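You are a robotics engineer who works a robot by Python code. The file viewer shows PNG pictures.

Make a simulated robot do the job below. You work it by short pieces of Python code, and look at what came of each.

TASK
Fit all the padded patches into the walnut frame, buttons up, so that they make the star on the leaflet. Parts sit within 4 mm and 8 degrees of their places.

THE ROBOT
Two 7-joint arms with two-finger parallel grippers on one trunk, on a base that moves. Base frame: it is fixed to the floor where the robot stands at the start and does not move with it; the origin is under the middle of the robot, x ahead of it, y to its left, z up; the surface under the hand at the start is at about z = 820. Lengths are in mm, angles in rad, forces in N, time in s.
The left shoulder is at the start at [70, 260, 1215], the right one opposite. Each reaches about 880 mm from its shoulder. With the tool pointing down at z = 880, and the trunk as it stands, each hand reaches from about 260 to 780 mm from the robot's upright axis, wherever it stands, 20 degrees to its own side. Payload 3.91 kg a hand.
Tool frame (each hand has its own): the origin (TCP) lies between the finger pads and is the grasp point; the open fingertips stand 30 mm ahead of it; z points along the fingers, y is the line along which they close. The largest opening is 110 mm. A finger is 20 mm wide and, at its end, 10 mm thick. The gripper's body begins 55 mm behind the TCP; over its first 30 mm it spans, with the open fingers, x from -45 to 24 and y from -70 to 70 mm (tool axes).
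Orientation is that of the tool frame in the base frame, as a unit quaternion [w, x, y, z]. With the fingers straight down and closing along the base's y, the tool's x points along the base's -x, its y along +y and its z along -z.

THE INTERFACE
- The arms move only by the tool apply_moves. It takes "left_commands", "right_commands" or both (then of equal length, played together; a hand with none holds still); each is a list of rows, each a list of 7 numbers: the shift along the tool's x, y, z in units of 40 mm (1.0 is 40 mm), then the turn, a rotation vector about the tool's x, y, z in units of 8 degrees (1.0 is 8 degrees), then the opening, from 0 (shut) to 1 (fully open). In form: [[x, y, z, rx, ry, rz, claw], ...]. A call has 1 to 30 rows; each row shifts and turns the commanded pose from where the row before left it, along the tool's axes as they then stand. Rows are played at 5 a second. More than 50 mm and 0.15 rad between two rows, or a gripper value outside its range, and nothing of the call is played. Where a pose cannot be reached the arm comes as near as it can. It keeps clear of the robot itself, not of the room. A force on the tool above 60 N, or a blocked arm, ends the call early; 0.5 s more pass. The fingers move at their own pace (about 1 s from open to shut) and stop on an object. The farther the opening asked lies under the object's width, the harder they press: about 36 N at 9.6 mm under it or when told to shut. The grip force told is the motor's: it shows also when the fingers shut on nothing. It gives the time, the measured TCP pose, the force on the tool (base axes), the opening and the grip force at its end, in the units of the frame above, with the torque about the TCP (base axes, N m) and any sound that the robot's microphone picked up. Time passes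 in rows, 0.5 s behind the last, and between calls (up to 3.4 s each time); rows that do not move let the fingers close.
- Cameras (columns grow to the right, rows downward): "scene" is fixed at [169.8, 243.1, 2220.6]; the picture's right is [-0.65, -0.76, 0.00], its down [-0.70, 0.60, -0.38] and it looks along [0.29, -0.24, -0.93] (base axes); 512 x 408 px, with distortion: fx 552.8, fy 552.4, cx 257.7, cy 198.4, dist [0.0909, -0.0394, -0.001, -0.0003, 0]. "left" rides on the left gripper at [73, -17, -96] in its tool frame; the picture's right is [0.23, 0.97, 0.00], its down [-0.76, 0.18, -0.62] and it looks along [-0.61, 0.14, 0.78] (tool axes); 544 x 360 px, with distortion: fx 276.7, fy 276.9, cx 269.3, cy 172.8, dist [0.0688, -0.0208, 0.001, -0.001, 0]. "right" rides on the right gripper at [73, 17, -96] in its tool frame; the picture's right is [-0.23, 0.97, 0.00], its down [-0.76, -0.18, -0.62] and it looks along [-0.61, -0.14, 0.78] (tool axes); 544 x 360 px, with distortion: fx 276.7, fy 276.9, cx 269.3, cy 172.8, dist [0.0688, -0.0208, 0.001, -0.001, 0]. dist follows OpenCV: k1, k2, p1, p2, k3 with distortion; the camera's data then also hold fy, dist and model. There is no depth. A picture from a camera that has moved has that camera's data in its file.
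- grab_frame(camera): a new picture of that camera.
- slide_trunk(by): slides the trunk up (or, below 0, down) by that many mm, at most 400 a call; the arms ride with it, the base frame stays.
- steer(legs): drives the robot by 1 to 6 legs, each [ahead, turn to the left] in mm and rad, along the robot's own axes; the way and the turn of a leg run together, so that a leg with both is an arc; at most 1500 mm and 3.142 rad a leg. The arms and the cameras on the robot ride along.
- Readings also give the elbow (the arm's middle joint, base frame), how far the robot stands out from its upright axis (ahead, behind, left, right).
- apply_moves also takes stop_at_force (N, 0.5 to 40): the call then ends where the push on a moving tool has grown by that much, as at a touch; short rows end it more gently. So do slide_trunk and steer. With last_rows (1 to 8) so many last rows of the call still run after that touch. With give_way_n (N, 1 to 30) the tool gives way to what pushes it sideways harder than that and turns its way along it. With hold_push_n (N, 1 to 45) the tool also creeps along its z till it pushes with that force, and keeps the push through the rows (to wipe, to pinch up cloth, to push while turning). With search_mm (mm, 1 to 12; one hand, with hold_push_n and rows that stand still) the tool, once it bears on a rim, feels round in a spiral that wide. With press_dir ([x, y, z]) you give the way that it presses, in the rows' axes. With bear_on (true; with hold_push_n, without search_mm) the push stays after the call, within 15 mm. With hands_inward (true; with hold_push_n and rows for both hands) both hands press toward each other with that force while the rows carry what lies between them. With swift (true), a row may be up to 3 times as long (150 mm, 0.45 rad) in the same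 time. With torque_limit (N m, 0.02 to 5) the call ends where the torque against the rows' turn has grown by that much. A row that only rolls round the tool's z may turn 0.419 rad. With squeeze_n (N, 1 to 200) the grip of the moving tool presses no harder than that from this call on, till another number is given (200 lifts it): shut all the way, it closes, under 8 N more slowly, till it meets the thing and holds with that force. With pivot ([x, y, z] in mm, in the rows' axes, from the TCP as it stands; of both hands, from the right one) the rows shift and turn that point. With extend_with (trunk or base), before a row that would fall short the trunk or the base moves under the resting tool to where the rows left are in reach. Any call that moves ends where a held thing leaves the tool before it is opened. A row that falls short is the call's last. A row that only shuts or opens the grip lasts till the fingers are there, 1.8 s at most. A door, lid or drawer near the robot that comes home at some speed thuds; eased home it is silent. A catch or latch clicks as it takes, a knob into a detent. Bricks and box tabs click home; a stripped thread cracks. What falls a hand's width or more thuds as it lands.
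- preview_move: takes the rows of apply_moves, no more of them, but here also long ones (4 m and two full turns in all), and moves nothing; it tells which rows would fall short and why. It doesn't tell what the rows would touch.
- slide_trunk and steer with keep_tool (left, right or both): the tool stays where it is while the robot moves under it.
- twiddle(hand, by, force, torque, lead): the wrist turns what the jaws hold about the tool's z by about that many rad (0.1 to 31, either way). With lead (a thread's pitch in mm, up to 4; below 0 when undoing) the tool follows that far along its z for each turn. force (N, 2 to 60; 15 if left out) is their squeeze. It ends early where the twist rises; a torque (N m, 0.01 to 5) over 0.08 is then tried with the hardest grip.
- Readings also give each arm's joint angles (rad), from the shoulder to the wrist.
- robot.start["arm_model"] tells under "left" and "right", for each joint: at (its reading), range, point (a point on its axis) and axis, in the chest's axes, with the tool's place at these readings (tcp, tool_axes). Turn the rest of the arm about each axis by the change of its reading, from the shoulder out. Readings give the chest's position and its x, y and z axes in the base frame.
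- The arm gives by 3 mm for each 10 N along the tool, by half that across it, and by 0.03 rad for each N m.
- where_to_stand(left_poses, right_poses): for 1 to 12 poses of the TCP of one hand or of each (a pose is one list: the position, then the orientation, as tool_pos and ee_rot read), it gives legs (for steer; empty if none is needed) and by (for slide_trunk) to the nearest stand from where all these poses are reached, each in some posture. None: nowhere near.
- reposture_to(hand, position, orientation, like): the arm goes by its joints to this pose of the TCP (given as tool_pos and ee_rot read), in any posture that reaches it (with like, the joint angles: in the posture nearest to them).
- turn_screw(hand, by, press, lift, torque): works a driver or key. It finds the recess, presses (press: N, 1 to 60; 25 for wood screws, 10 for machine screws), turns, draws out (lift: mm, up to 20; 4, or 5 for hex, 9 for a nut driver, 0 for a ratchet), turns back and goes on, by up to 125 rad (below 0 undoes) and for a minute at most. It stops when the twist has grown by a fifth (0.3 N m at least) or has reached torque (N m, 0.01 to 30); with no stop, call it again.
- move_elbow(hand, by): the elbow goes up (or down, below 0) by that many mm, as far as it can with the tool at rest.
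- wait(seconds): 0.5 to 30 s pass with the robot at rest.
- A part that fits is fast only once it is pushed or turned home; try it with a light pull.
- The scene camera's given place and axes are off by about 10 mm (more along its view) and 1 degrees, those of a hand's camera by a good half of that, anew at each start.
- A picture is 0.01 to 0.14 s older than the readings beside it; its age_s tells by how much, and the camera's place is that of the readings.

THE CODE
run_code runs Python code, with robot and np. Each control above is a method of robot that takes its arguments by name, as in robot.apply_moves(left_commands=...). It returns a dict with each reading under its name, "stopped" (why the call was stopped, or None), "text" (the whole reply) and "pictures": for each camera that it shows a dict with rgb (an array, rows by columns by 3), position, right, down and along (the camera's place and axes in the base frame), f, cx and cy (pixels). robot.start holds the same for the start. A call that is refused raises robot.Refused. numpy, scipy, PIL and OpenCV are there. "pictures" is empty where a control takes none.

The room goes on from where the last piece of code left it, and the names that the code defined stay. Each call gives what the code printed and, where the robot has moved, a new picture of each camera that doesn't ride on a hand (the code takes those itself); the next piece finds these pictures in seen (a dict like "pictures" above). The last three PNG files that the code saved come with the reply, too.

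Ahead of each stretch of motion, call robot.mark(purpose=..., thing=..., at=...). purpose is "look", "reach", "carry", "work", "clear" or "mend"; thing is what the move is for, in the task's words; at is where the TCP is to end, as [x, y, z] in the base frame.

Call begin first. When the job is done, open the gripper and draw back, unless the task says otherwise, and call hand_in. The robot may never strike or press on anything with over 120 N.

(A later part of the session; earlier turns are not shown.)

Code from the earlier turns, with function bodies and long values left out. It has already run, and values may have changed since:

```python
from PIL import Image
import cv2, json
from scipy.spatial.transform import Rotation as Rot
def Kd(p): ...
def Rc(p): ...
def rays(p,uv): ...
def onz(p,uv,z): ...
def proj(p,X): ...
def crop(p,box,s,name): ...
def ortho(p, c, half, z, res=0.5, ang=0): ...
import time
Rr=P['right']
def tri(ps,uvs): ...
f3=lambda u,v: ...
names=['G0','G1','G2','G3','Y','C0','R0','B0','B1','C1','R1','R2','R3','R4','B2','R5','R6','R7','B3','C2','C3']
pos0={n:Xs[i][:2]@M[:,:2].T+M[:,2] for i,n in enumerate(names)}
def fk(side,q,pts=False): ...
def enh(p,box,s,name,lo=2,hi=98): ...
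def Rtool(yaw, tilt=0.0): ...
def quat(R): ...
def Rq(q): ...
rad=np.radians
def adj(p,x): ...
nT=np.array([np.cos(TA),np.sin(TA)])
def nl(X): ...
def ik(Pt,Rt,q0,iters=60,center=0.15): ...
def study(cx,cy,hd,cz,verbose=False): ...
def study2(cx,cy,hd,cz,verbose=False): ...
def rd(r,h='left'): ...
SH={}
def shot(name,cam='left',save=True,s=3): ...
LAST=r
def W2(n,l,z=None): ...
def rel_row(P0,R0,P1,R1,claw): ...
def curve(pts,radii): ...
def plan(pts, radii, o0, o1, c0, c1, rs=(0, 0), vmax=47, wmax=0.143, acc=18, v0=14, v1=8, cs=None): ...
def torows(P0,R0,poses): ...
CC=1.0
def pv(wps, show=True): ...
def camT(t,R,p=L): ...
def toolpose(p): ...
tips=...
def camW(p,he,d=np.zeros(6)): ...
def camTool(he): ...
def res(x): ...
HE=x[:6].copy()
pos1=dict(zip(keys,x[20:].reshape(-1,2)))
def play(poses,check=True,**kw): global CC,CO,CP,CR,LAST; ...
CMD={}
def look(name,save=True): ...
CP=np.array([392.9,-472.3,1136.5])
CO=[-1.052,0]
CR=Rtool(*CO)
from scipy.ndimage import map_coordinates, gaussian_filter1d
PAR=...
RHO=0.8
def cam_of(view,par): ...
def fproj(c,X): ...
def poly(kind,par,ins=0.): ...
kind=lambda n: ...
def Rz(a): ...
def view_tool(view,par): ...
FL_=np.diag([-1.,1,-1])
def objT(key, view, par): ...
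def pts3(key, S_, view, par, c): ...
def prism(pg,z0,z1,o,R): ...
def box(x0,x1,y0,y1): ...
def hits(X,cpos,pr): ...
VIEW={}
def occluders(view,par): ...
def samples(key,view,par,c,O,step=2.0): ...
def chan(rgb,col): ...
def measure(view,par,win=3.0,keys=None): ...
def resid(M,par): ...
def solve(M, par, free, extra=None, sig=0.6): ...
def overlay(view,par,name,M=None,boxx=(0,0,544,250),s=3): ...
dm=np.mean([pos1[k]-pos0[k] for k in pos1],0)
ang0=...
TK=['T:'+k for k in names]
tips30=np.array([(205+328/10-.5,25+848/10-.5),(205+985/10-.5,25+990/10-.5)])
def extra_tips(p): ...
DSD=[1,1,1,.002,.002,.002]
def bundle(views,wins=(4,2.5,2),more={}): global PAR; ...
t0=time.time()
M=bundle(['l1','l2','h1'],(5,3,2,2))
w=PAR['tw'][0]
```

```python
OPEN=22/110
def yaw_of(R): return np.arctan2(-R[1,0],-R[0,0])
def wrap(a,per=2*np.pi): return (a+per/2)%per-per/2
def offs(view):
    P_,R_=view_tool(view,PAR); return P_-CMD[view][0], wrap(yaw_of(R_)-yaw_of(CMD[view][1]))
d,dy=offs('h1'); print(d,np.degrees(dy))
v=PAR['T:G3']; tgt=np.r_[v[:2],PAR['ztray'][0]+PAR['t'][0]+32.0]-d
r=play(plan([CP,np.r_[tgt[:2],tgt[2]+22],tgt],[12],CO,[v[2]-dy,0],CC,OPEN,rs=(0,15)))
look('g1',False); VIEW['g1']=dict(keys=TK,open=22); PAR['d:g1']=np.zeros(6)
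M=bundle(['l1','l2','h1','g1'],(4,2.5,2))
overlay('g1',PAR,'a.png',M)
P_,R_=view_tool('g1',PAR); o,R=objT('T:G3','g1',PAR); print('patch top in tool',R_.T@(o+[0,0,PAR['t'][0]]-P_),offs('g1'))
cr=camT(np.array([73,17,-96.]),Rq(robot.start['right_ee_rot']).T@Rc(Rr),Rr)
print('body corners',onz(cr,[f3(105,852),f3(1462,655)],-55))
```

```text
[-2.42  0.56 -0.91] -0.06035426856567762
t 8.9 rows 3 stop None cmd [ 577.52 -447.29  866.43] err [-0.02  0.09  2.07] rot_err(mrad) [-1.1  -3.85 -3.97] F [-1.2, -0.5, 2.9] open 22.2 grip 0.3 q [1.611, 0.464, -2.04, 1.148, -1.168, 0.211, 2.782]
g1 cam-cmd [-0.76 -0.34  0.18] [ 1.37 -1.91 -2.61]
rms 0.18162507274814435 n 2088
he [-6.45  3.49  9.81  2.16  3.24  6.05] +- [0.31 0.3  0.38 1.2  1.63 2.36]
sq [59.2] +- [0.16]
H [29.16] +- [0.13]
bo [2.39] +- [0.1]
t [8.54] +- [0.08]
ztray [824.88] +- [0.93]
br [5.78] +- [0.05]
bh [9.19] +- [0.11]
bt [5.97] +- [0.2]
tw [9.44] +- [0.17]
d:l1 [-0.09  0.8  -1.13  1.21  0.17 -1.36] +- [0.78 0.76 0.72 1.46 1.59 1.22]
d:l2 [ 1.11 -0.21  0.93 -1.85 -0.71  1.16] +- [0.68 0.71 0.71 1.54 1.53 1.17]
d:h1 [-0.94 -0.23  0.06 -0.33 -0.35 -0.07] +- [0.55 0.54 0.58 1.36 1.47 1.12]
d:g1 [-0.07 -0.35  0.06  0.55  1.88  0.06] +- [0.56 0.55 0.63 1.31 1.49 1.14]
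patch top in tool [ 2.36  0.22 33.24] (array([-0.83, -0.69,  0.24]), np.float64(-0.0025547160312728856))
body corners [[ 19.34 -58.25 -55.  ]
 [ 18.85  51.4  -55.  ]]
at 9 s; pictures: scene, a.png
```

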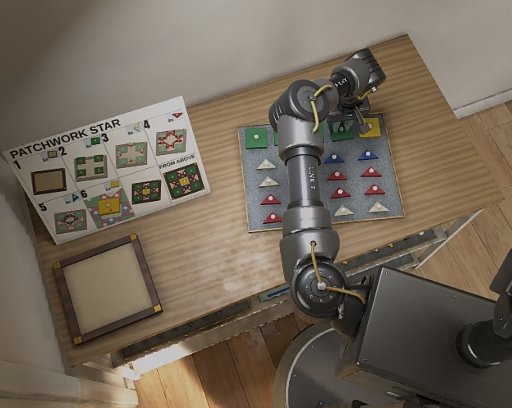

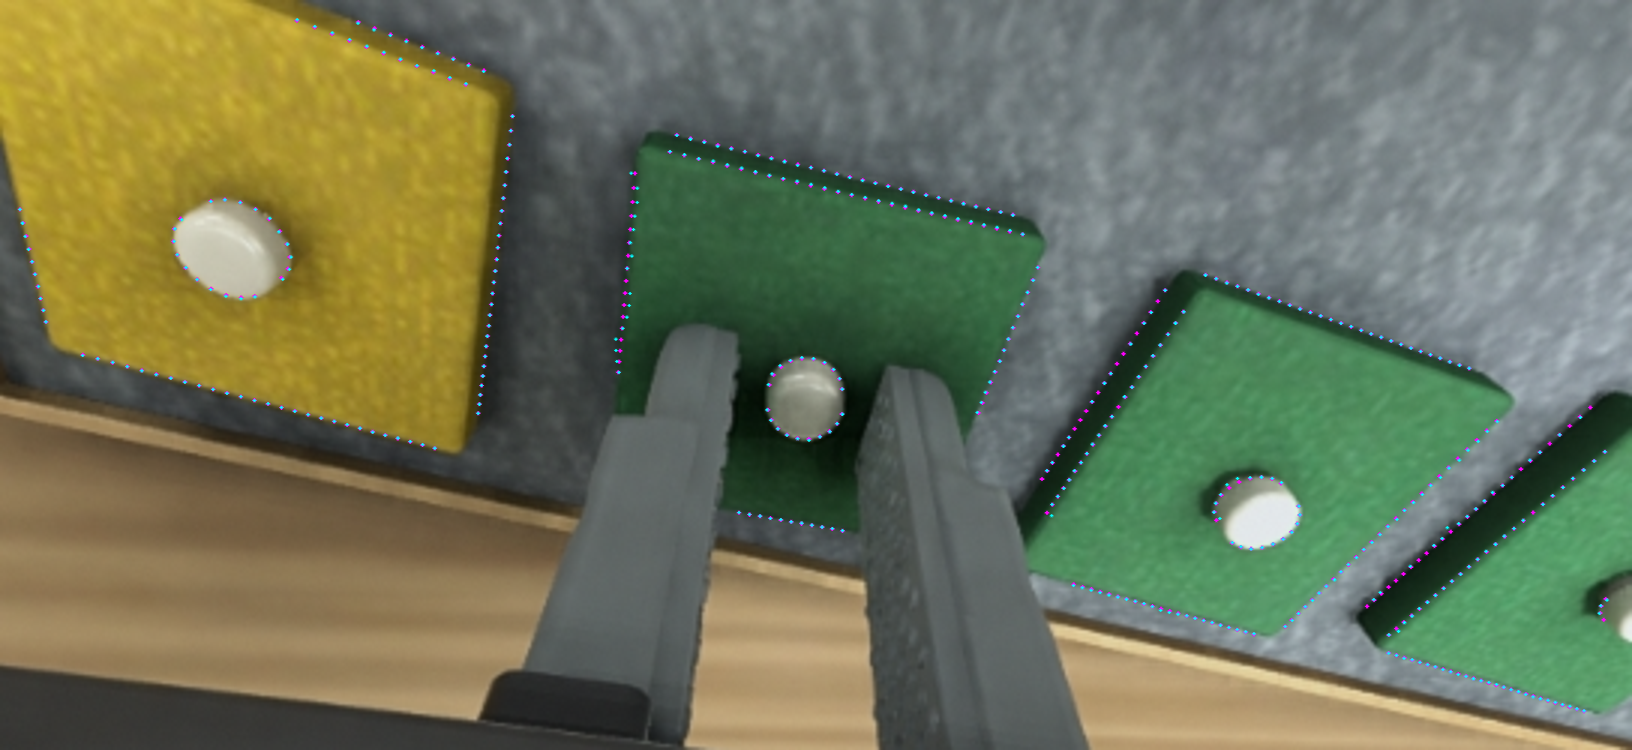

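```python
r=robot.grab_frame(camera='left'); print(r['text'][:400], r['taken'])
def quick(view,keys,opening,free,wins=(4,2.5,2),dsd=DSD):
    global PAR
    VIEW[view]=dict(keys=keys,open=opening); PAR.setdefault('d:'+view,np.zeros(6))
    for win in wins:
        M=measure(view,PAR,win); fr_={'d:'+view:(0,dsd)}; fr_.update(free)
        PAR,SD,rms=solve(M,PAR,fr_)
    return M,SD,rms
look('g1b',False); M,SD,rms=quick('g1b',TK,22,{})
P_,R_=view_tool('g1b',PAR); o,R=objT('T:G3','g1b',PAR); print(rms,'patch top in tool',R_.T@(o+[0,0,PAR['t'][0]]-P_),offs('g1b'),SH['g1']['age_s'],SH['g1b']['age_s'])
```

```text
taken 
g1b cam-cmd [-0.76 -0.34  0.18] [ 1.37 -1.91 -2.61]
0.21146447852685854 patch top in tool [ 2.36  0.23 33.25] (array([-0.83, -0.7 ,  0.24]), np.float64(-0.002525617943048175)) 0.092 0.092
at 9 s; pictures: none, as the robot has not moved
```

```python
def grip(c,**kw):
    return play([(CP.copy(),list(CO),c)],check=False,**kw)
r=grip(0.0,squeeze_n=18)
look('g2',False)
def held_init(name,view):
    P_,R_=view_tool(view,PAR); Rh=R_@FL_; o,R=objT('T:'+name,view,PAR); loc=Rh.T@(o+[0,0,PAR['t'][0]]-P_)
    PAR['H:'+name]=np.array([loc[0],0,wrap(PAR['T:'+name][2]-yaw_of(R_)),loc[2],0,0])
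def fmtH(v): return v*[1,1,57.296,1,57.296,57.296]
held_init('G3','g1'); print(fmtH(PAR['H:G3']))
M,SD,rms=quick('g2',[k for k in TK if k!='T:G3']+['H:G3'],11.5,{'H:G3':(PAR['H:G3'],[3,3,.1,3,.05,.05])})
print(rms,fmtH(PAR['H:G3']),fmtH(SD['H:G3']),offs('g2'))
overlay('g2',PAR,'a.png',M)
```

```text
t 10.0 rows 1 stop None cmd [ 577.52 -447.29  866.43] err [-1.82  1.29  1.47] rot_err(mrad) [-3.02 -3.3  -3.97] F [0.2, 0.7, 3.0] open 10.5 grip 16.7 q [1.611, 0.466, -2.039, 1.154, -1.168, 0.208, 2.786]
g2 cam-cmd [-0.71  1.3   0.98] [-3.16 -4.58 -2.89]
[ -2.36   0.     0.1  -33.24   0.     0.  ]
0.17954365435028527 [ -1.4    0.53  -0.47 -33.36  -2.01  -1.07] [0.09 0.09 0.2  0.26 0.75 0.4 ] (array([-1.71, -0.07,  0.32]), np.float64(-0.003018691098912729))
at 10 s; pictures: scene, a.png
```

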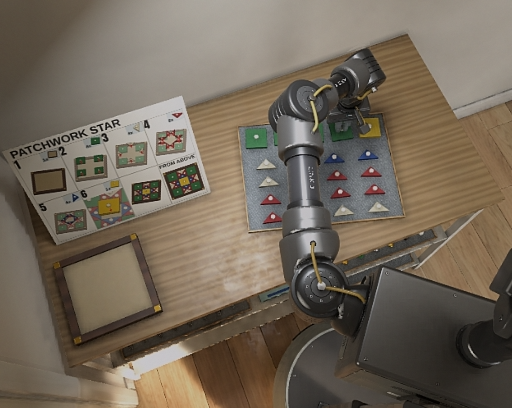

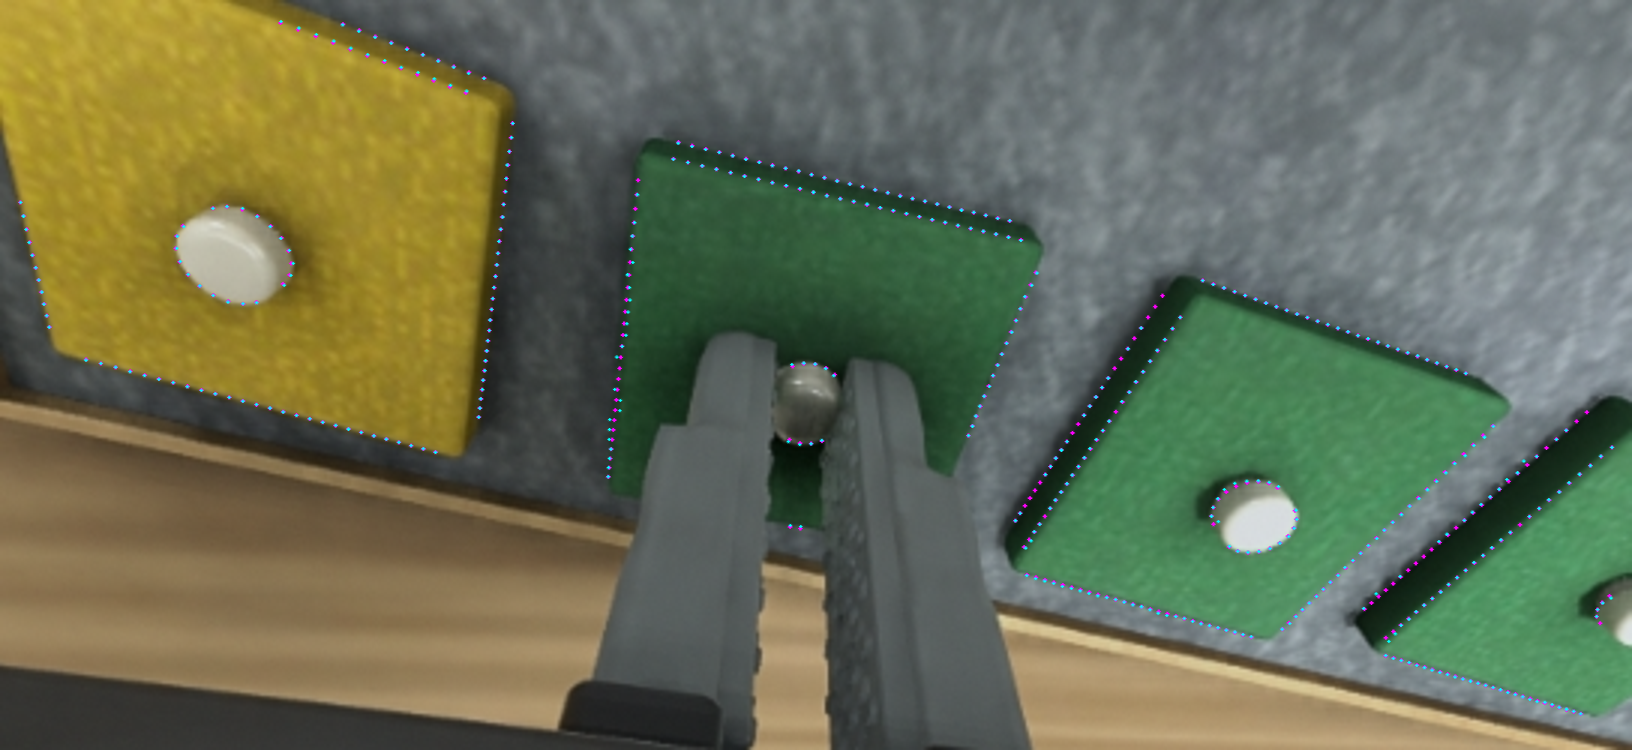

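```python
ZC=903.
VA=W2(600,70); VB=W2(592,240)
def frW(u,v):
    f=PAR['fr']; return f[:2]+(Rz(f[2])@[u,v,0])[:2]
def hold(ps,n=2): return ps+[ps[-1]]*n
def tcp_for(name,u,v,th):
    h=PAR['H:'+name]; yaw=PAR['fr'][2]+th-h[2]; yaw=CO[0]+wrap(yaw-CO[0])
    return frW(u,v)-(Rz(yaw)@[h[0],h[1],0])[:2],yaw
xy,yw=tcp_for('G3',-59.5,-59.5,0); print(xy,np.degrees(yw))
robot.mark(purpose='carry',thing='green patch',at=[float(xy[0]),float(xy[1]),868.])
ps=plan([CP,np.r_[CP[:2],ZC],np.r_[VA,ZC],np.r_[VB,ZC],np.r_[xy,ZC],np.r_[xy,892]],[18,120,120,25],CO,[yw,0],0,0,rs=(30,20),v0=6)
r=play(hold(ps)); look('p1')
```

```text
[574.73 271.45] -19.127858323865716
t 14.3 rows 21 stop None cmd [574.73 271.45 892.  ] err [ 0.67  2.55 -0.7 ] rot_err(mrad) [-4.28 -1.31 -5.66] F [-0.4, 0.5, 0.4] open 10.5 grip 17.2 q [1.326, 2.356, -1.854, 1.92, -1.082, 0.014, 1.826]
p1 cam-cmd [ 1.09  0.95 -1.03] [-5.07 -0.37 -6.13]
at 14 s; pictures: scene, p1.png
```

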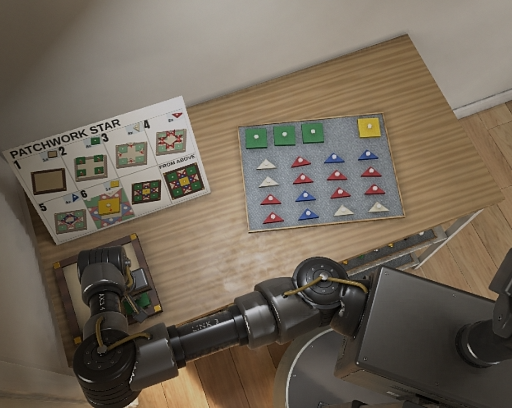

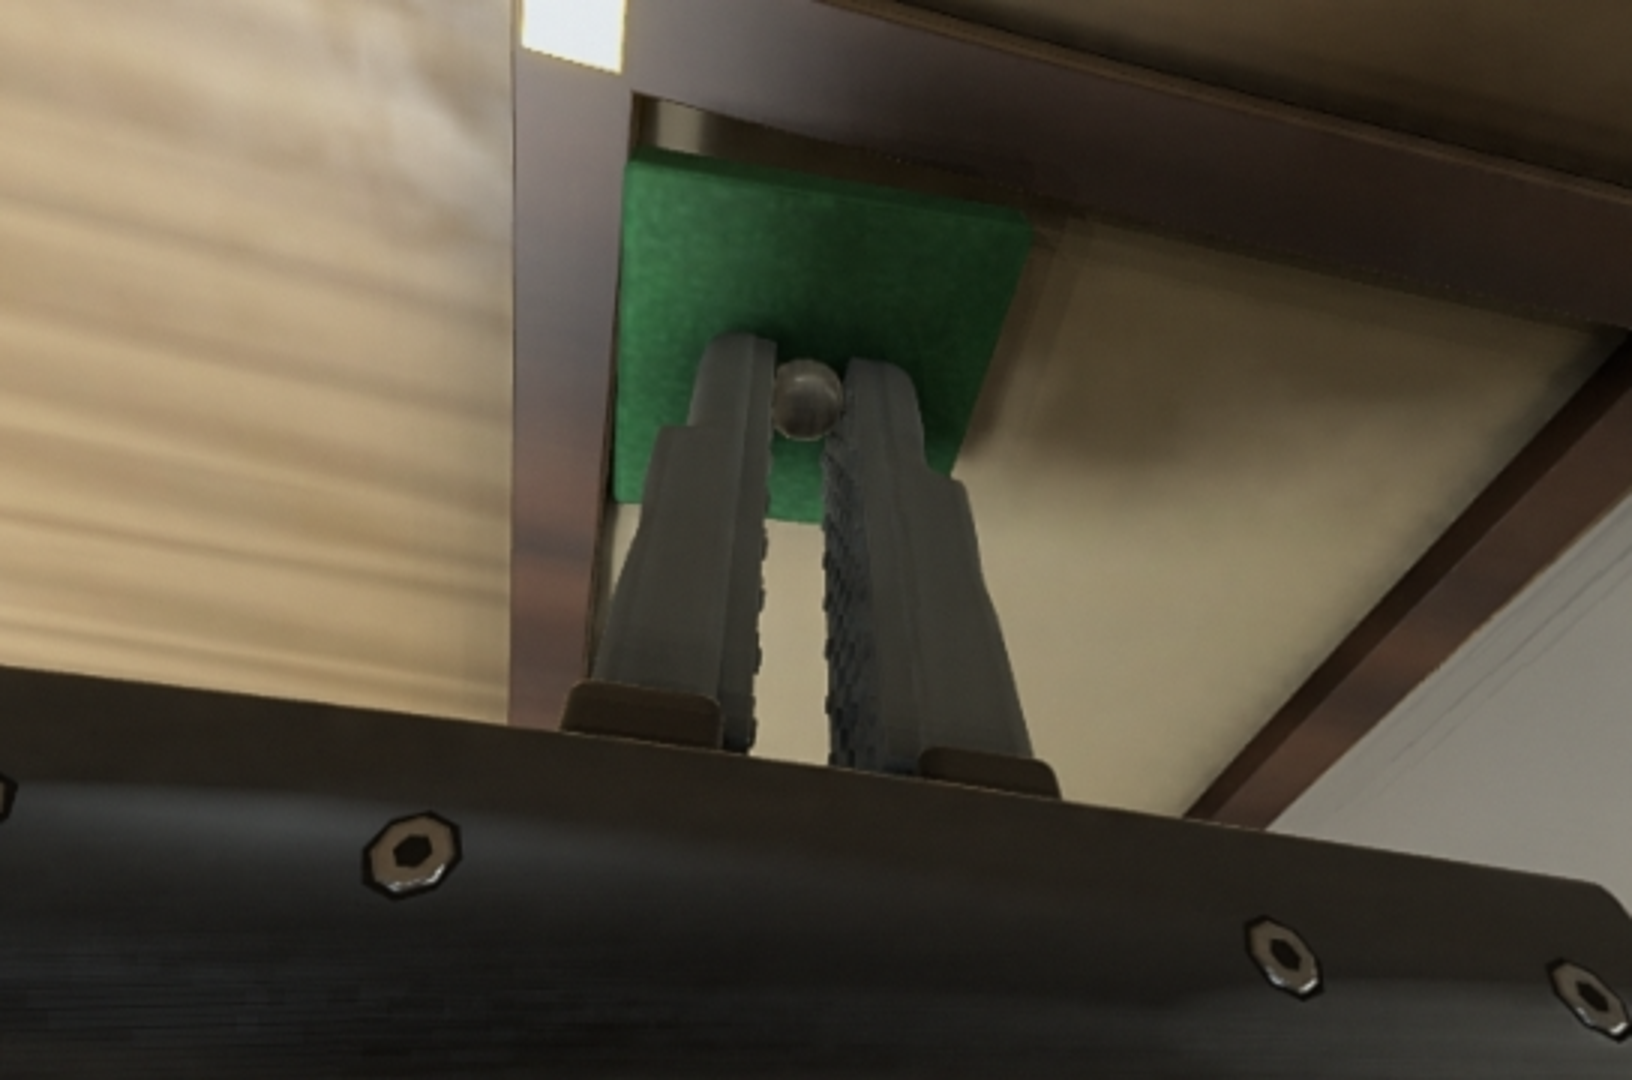

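```python
print('elbow',LAST['left_elbow'],nl(np.array(LAST['left_elbow'])), LAST['chest position'])
VIEW['p1']=dict(keys=['fr','H:G3'],open=11.5); PAR['d:p1']=np.zeros(6)
for win in (7,4,2.5,2):
    M=measure('p1',PAR,win)+measure('l0',PAR,min(win,3))
    PAR,SD,rms=solve(M,PAR,{'d:p1':(0,DSD),'d:l0':(0,DSD),'fr':(PAR['fr'],[10,10,.1]),'fi':(91,4),'fo':(108,4),'fz':(837,5),'ff':(826,5),'H:G3':(PAR['H:G3'],[3,3,.1,2,.2,.2])})
print(rms)
for k in ['fr','fi','fo','fz','ff','d:p1','d:l0']: print(k,PAR[k],SD[k])
print(np.degrees(PAR['fr'][2]),fmtH(PAR['H:G3']),fmtH(SD['H:G3']))
overlay('p1',PAR,'a.png',M,(130,0,544,280),4); overlay('l0',PAR,'b.png',M,(250,0,490,200),6)
enh(SH['p1'],(180,15,370,185),8,'c.png',0,95)
```

```text
elbow [387.2, 363.0, 1265.6] [[247.92 469.28]] [-4.9, -59.0, 1216.0]
0.141977981459958
fr [650.   306.17  -0.34] [1.05 0.88 0.  ]
fi [90.04] [0.42]
fo [107.42] [0.5]
fz [839.21] [1.34]
ff [831.68] [1.37]
d:p1 [-0.57  0.44 -0.3  -0.   -0.   -0.  ] [0.76 0.82 0.87 0.   0.   0.  ]
d:l0 [ 0.57 -0.44 -0.01  0.   -0.   -0.  ] [0.76 0.82 0.93 0.   0.   0.  ]
-19.728752493242574 [ -1.95  -0.08   2.91 -33.16  -3.83  -0.22] [0.15 0.1  0.24 0.31 0.9  0.38]
at 14 s; pictures: a.png, b.png, c.png
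```

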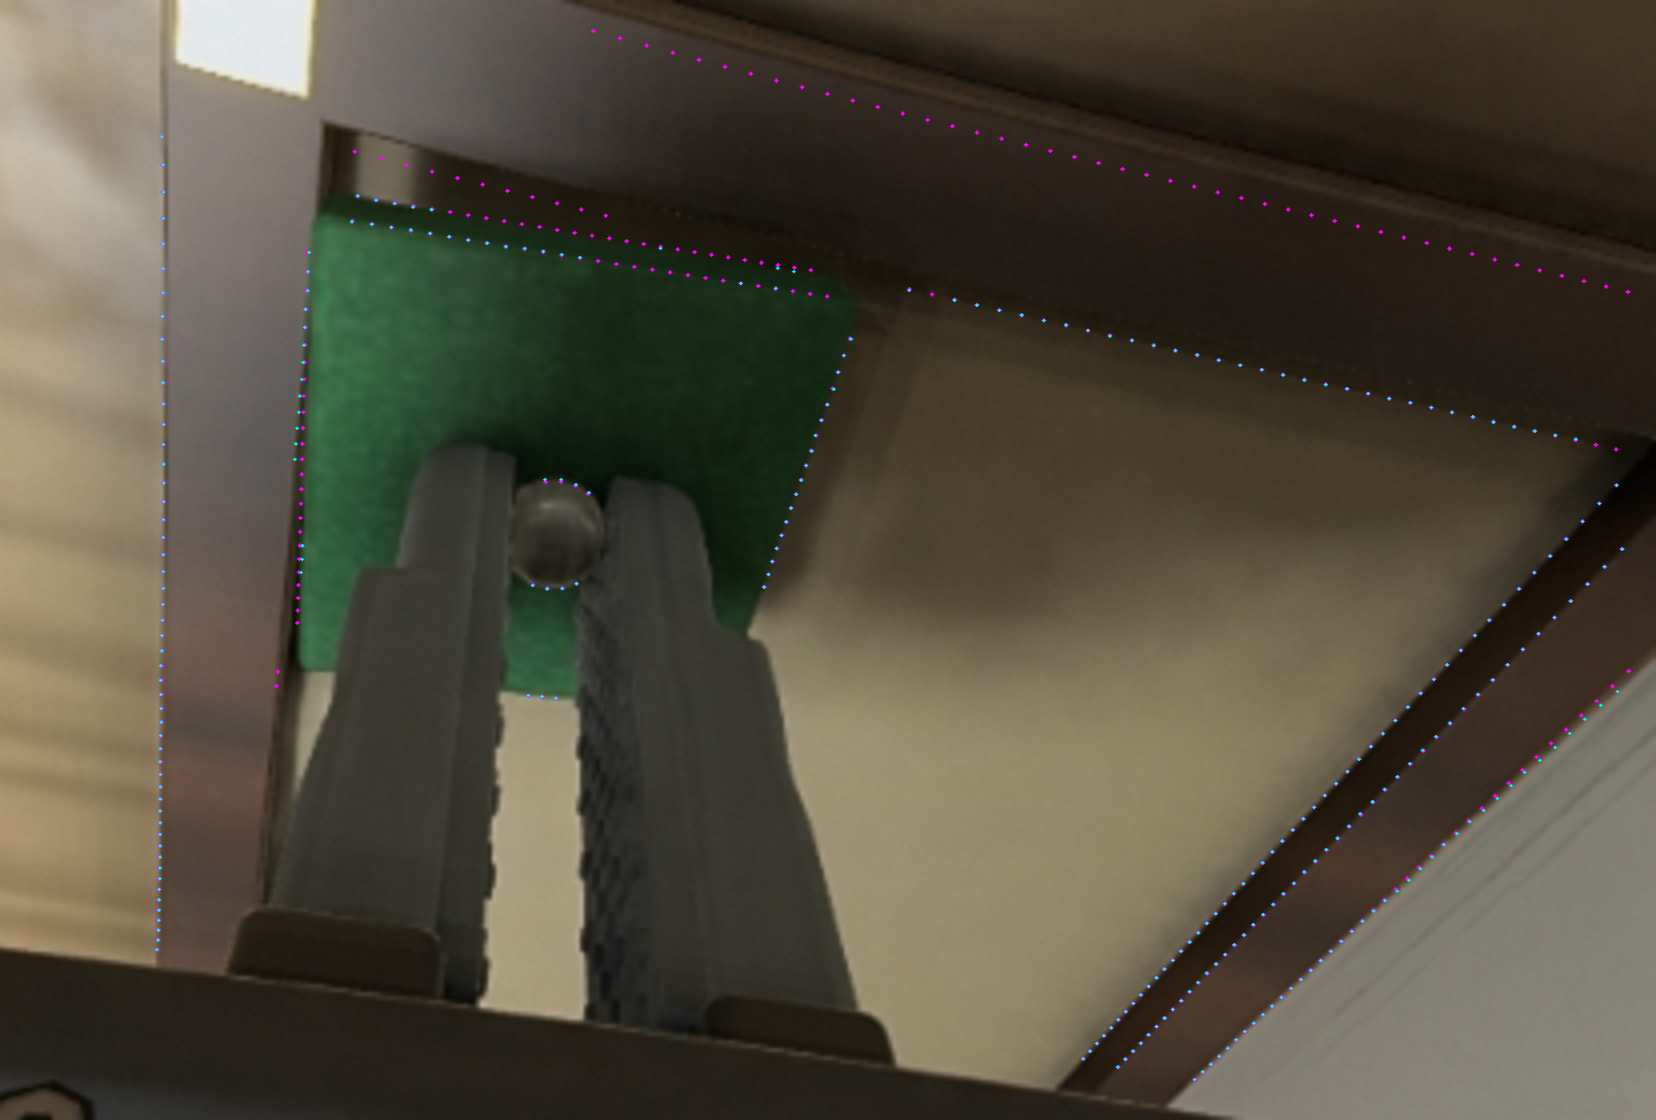

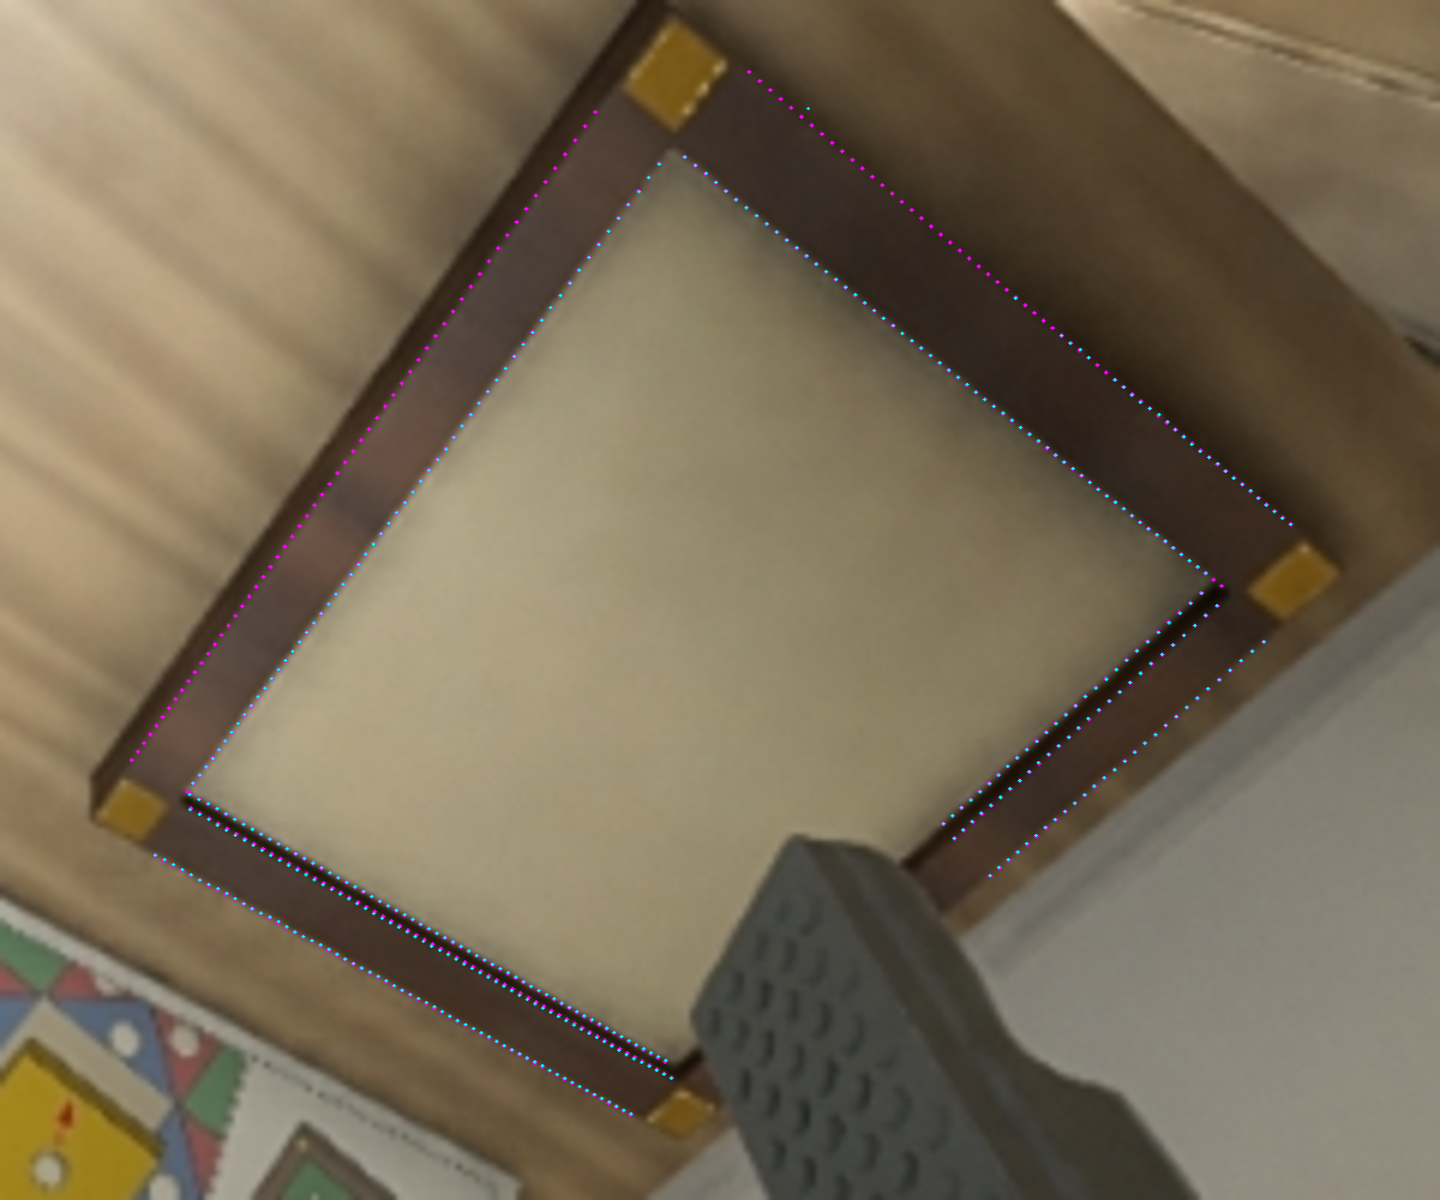

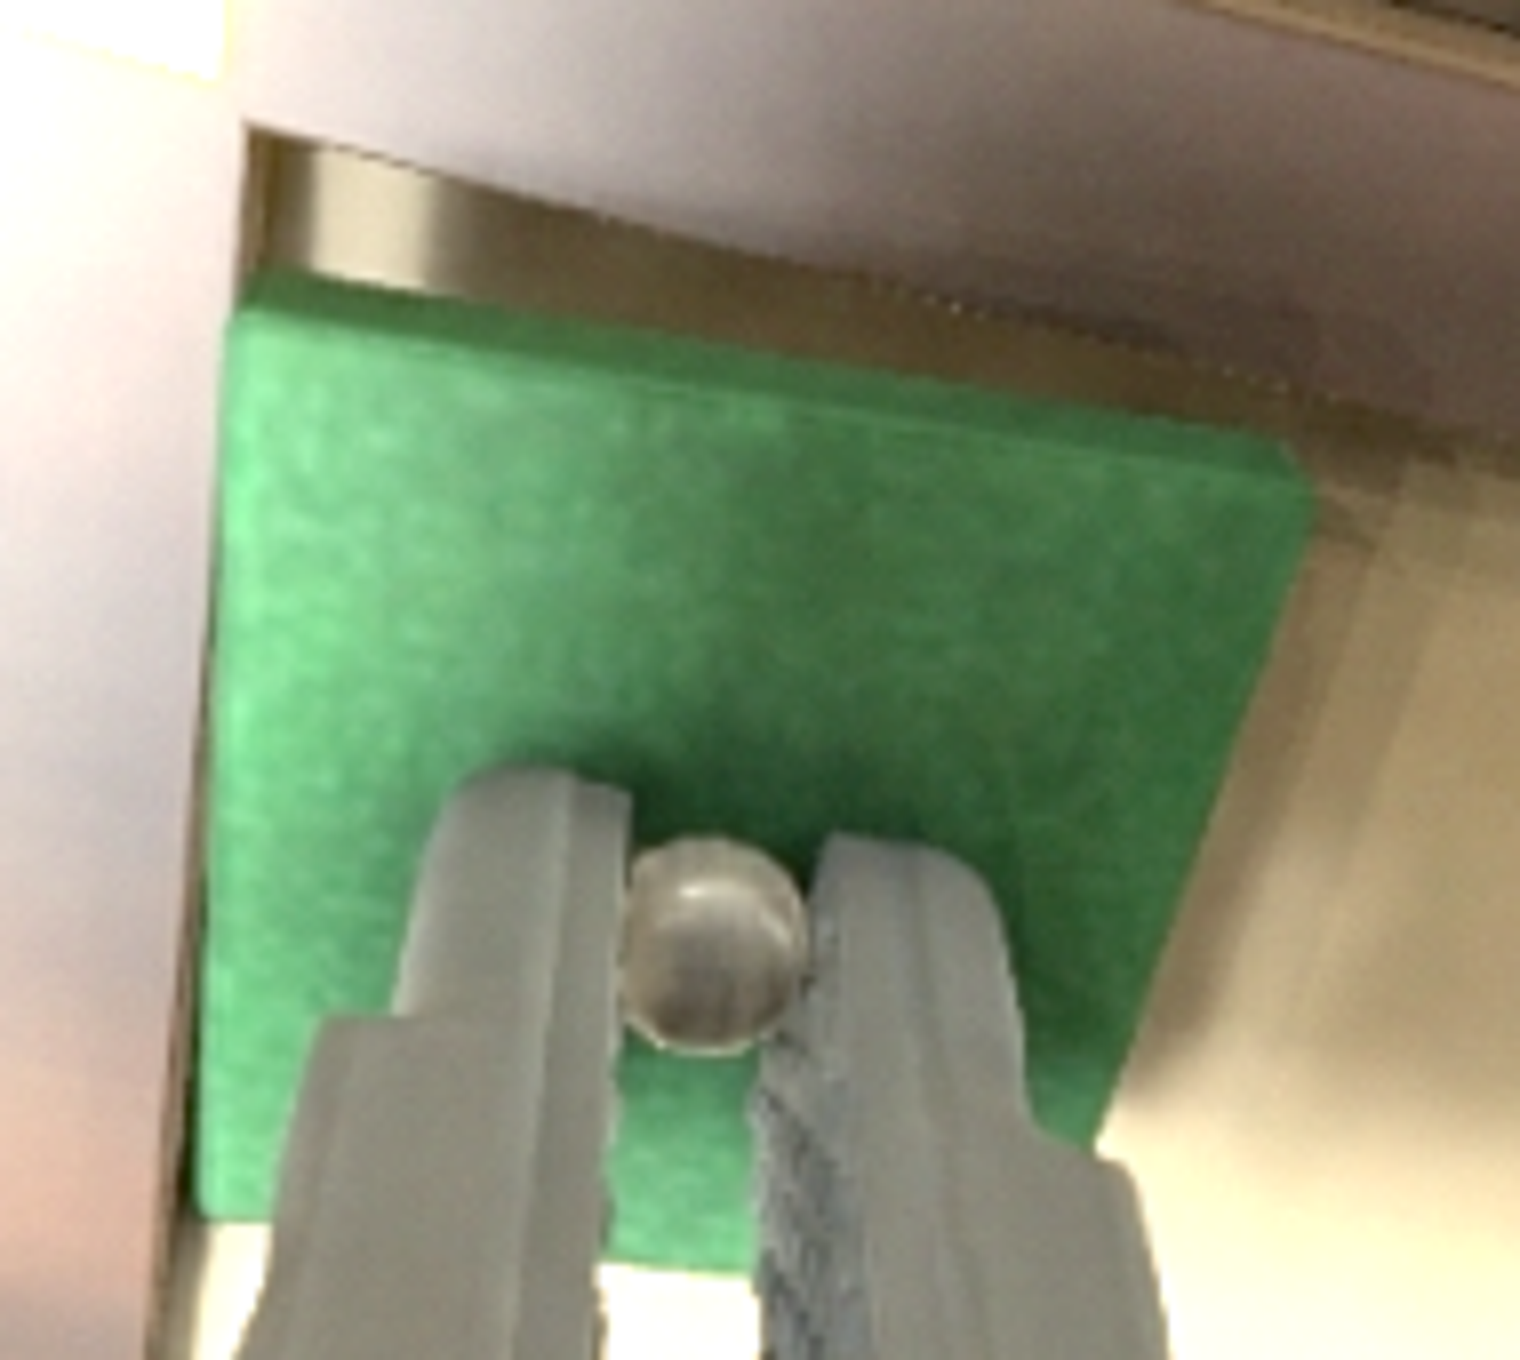

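```python
a=cv2.GaussianBlur(SH['p1']['rgb'].astype(np.float32),(0,0),0.7)+3; s_=a.sum(-1)
def sv(x,lo,hi,name,boxx=(130,0,544,280),s=4):
    im=Image.fromarray((np.clip((x-lo)/(hi-lo),0,1)*255).astype(np.uint8)).crop(boxx); im.resize((im.width*s,im.height*s),Image.BICUBIC).save(name)
sv((a[...,1]-a[...,2])/s_,-0.02,0.18,'a.png'); sv(np.log(s_),np.log(40),np.log(500),'b.png')
q=robot.grab_frame(camera='left')['pictures']['left']['rgb']; print(np.abs(q.astype(int)-SH['p1']['rgb']).mean())
```

```text
0.9504987064270153
at 14 s; pictures: a.png, b.png
```

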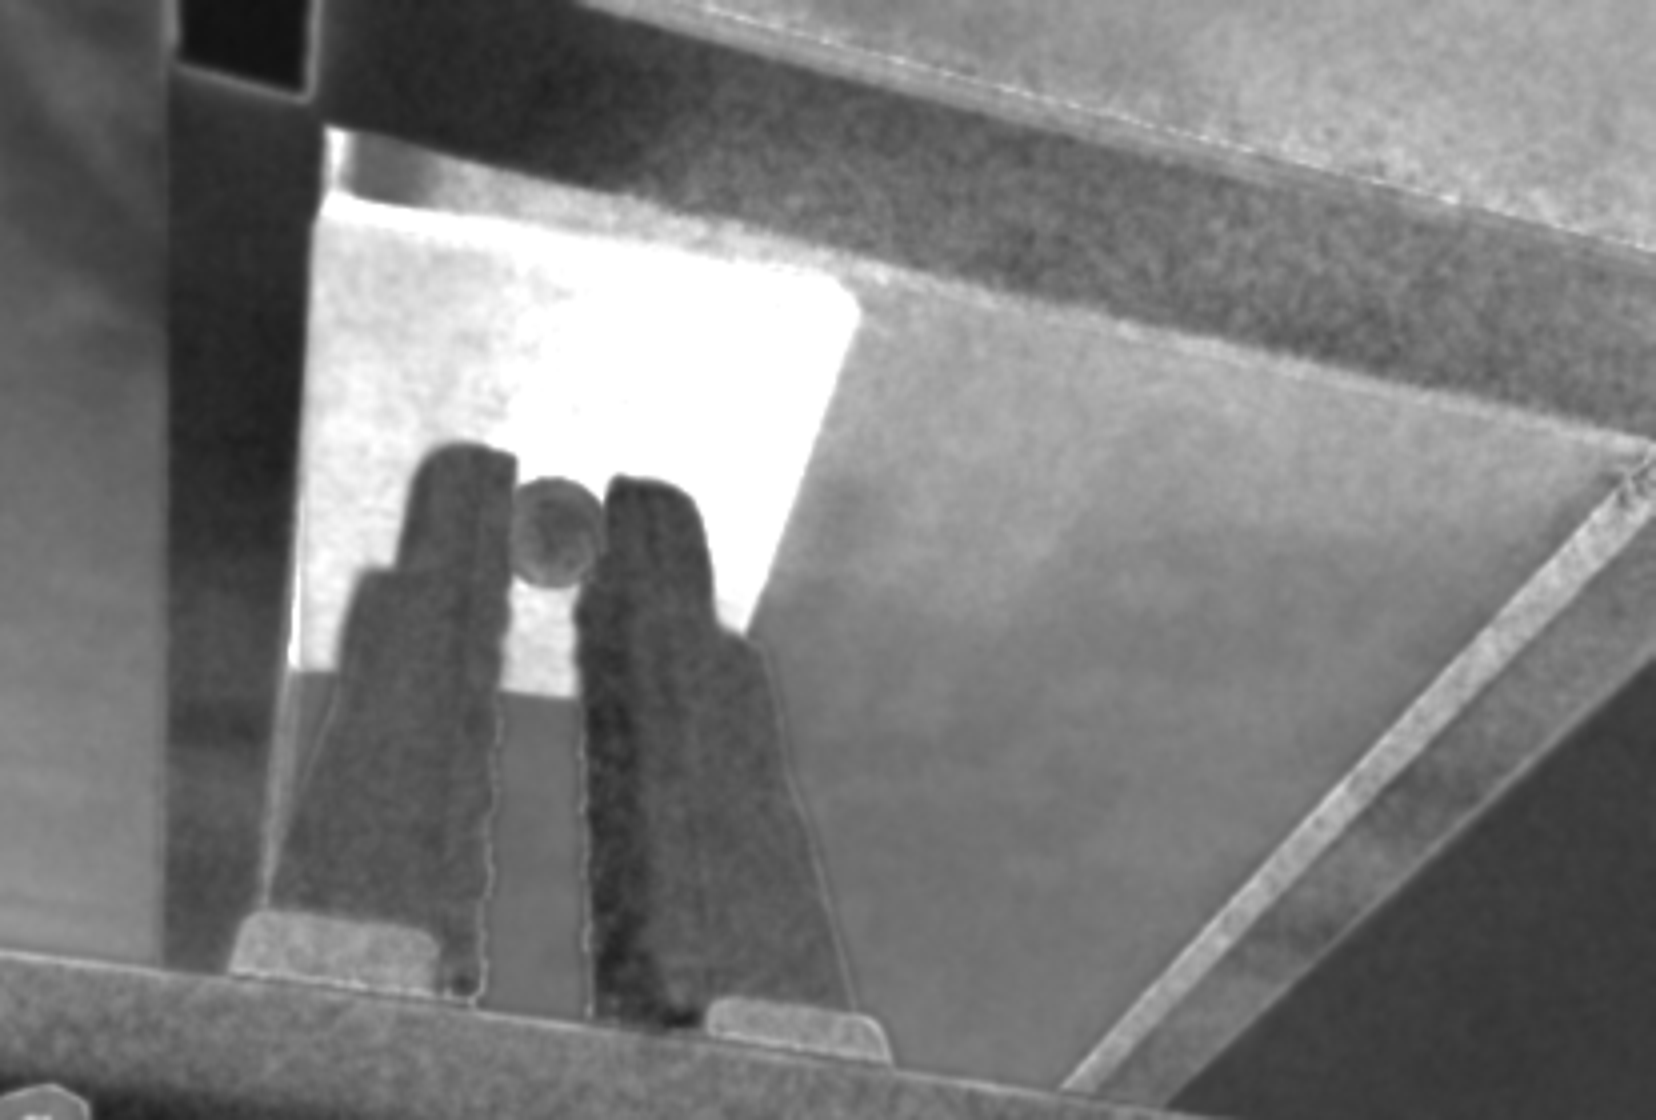

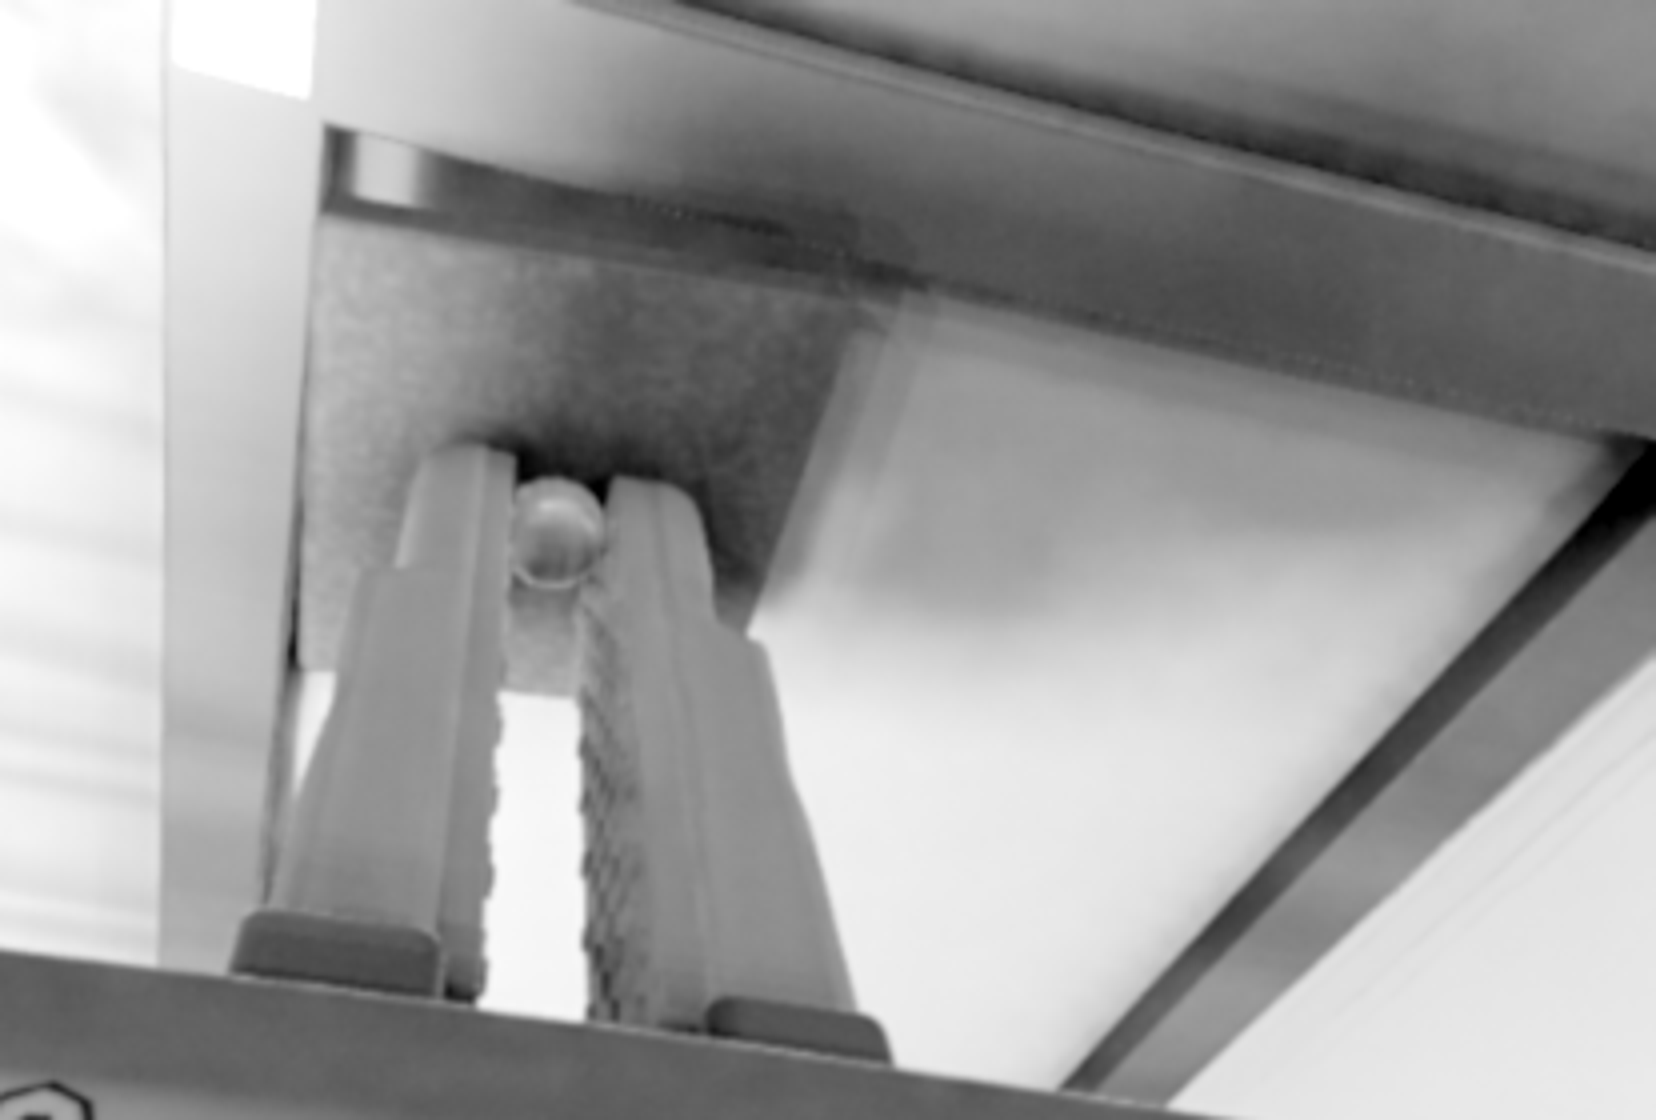

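```python
def look(name,save=False,n=4):
    p=dict(robot.grab_frame(camera='left')['pictures']['left']); acc=p['rgb'].astype(np.float32)
    for i in range(n-1): acc+=robot.grab_frame(camera='left')['pictures']['left']['rgb']
    p['f32']=acc/n; p['rgb']=np.round(acc/n).astype(np.uint8); SH[name]=p; CMD[name]=(CP.copy(),CR.copy(),LAST['left_opening'])
    if save: Image.fromarray(p['rgb']).resize((1632,1080),Image.BICUBIC).save(name+'.png')
    return p
def chan(rgb,col):
    a=rgb+4; s_=a.sum(-1); r,g,b=a[...,0]/s_,a[...,1]/s_,a[...,2]/s_
    return {'G':g-r,'R':r-g,'B':b-(r+g)/2,'Y':(r+g)/2-b,'C':r-b,'W':g-b}[col]
def peak(sc,g,lo,hi):
    m=(g[None]>=np.reshape(lo,(-1,1)))&(g[None]<=np.reshape(hi,(-1,1)))
    loc=np.zeros_like(sc,bool); loc[:,1:-1]=(sc[:,1:-1]>=sc[:,:-2])&(sc[:,1:-1]>sc[:,2:])
    s2=np.where(m&loc,sc,-1); i=s2.argmax(1).clip(1,len(g)-2); ii=np.arange(len(i)); y0,y1,y2=sc[ii,i-1],sc[ii,i],sc[ii,i+1]
    return g[i]+np.clip(0.125*(y0-y2)/np.minimum(y0-2*y1+y2,-1e-12),-.25,.25),s2[ii,i]
def measure(view,par,win=3.0,keys=None):
    c=cam_of(view,par); O=occluders(view,par); rgb=SH[view].get('f32',SH[view]['rgb']).astype(float); out=[]
    g=np.arange(-win-3,win+3.01,0.25); D=lambda a:gaussian_filter1d(a,2.2,axis=1,order=1)*4
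    for key in keys or VIEW[view]['keys']:
        S_=samples(key,view,par,c,O)
        if len(S_)<4: continue
        X,T=pts3(key,S_,view,par,c); uv=fproj(c,X); tv=fproj(c,X+T*0.5)-uv; tv/=np.linalg.norm(tv,axis=1)[:,None]; nv=np.c_[tv[:,1],-tv[:,0]]
        o,R=objT(key,view,par); N=np.cross(T,R[:,2]); nv*=np.sign(((fproj(c,X+N*0.5)-uv)*nv).sum(1))[:,None]
        pr=0; ty=S_[:,0]
        for dt in (-2,-1,0,1,2):
            w=np.where((ty>=3),0.3,1.0)[:,None,None]
            Q=uv[:,None]+g[None,:,None]*nv[:,None]+dt*w*tv[:,None]
            pr=pr+np.stack([map_coordinates(rgb[...,k],[Q[...,1],Q[...,0]],order=1,mode='nearest') for k in range(3)],-1)/5
        lum=pr@np.array([.3,.55,.15]); dl=D(lum); dll=D(np.log(lum+8)); mag=np.linalg.norm(D(pr),axis=-1)/1.7; col=lambda b:b[:,None]
        if key=='fr':
            cl=R.T@(c['position']-o); d=cl[0]*np.cos(S_[:,1]*np.pi/2)+cl[1]*np.sin(S_[:,1]*np.pi/2); fi=par['fi'][0]; dw=D(chan(pr,'W'))
            wall=d<fi-35
            s1=np.where(col(ty==2),np.where(col(d>par['fo'][0]),dw/0.006,np.maximum(dw/0.008,dll/0.12)),np.maximum(-dw/0.008,-dll/0.2))
            s1=np.where(col(ty==1),-dll/0.1,s1); s1=np.where(col((ty==0)&(d<fi)),np.maximum(-dw/0.008,dll/0.1),s1)
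            s1[(ty==0)&(d<fi+3)&(d>fi-12)]=0
        else:
            k=key[2]
            if k=='C': s1=mag/4
            else: s1=-D(chan(pr,k))/0.018
            s1=np.where(col(ty==2),-dll/0.05,s1)
            if k!='C': s1=np.where(col(ty>=3),D(chan(pr,k))/0.018,s1)
        o1,v1=peak(s1,g,-win,win); o2,v2=peak(mag,g,o1-0.9,o1+0.9)
        off=np.where(v2>2.0,o2,o1); ok=(v1>1)&((v2>2.0)|(key=='fr'))
        if ok.sum()>=4: out.append((view,key,S_[ok],(uv+off[:,None]*nv)[ok],nv[ok]))
    return out
look('p1',n=8)
PAR['fr']=PAR['fr']+np.r_[-2.8*nT,0]
for win in (4,3,2,2):
    M=measure('p1',PAR,win)+measure('l0',PAR,min(win,3))
    PAR,SD,rms=solve(M,PAR,{'d:p1':(0,DSD),'d:l0':(0,DSD),'fr':(PAR['fr'],[10,10,.1]),'fi':(91,4),'fo':(108,4),'fz':(837,5),'ff':(826,5),'H:G3':(PAR['H:G3'],[3,3,.1,2,.2,.2])})
print(rms)
for k in ['fr','fi','fo','fz','ff','d:p1','d:l0']: print(k,PAR[k],SD[k])
print(np.degrees(PAR['fr'][2]),fmtH(PAR['H:G3']),fmtH(SD['H:G3']))
overlay('p1',PAR,'a.png',M,(130,0,544,280),4); overlay('l0',PAR,'b.png',M,(250,0,490,200),6)
M=bundle(['l1','l2','h1','g1','l0','p1'],(2.5,2,2),{'H:G3':(PAR['H:G3'],[3,3,.1,2,.2,.2])})
overlay('p1',PAR,'c.png',M,(130,0,544,280),4)
```

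```text
0.18126112904122307
fr [649.04 306.42  -0.34] [1.05 0.87 0.  ]
fi [90.22] [0.42]
fo [107.35] [0.49]
fz [838.85] [1.34]
ff [831.25] [1.37]
d:p1 [ 0.32  0.18 -0.34 -0.   -0.    0.  ] [0.76 0.81 0.87 0.   0.   0.  ]
d:l0 [-0.32 -0.18  0.06  0.   -0.   -0.  ] [0.76 0.82 0.93 0.   0.   0.  ]
-19.705869395576688 [ -2.12  -0.03   2.12 -31.9   -5.96  -2.27] [0.11 0.09 0.21 0.38 0.88 0.46]
rms 0.1624638210056382 n 2789
he [-6.26  3.49  9.94  2.34  1.53  5.66] +- [0.28 0.29 0.36 1.06 1.25 2.31]
sq [59.38] +- [0.16]
H [29.21] +- [0.12]
bo [2.38] +- [0.1]
t [8.44] +- [0.07]
ztray [825.] +- [0.91]
br [5.82] +- [0.05]
bh [9.1] +- [0.12]
bt [5.94] +- [0.21]
tw [9.44] +- [0.17]
d:l1 [-0.25  0.95 -1.08  1.59  0.54 -1.23] +- [0.77 0.76 0.72 1.42 1.52 1.21]
d:l2 [ 1.1  -0.07  0.58 -1.18 -1.55  1.22] +- [0.67 0.7  0.71 1.5  1.52 1.16]
d:h1 [-0.86 -0.37  0.18  0.39 -0.33 -0.32] +- [0.54 0.54 0.58 1.35 1.41 1.11]
d:g1 [ 0.02 -0.52  0.24  0.54  1.14  0.07] +- [0.55 0.55 0.63 1.27 1.42 1.13]
d:l0 [-0.46 -0.21  0.02  0.66 -0.31 -0.3 ] +- [0.78 0.82 0.93 1.34 1.69 1.5 ]
d:p1 [ 0.46  0.21 -0.3  -2.85  0.81  0.52] +- [0.78 0.82 0.87 1.73 1.38 1.52]
fr [649.21 306.49 -19.67] +- [1.09 0.91 0.16]
fi [90.26] +- [0.42]
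fo [107.4] +- [0.5]
fz [838.8] +- [1.37]
ff [831.2] +- [1.4]
H:G3 [ -1.99   0.02   2.06 -32.14  -6.28  -2.24] +- [0.3  0.19 0.25 0.59 0.88 0.48]
at 14 s; pictures: a.png, b.png, c.png
```

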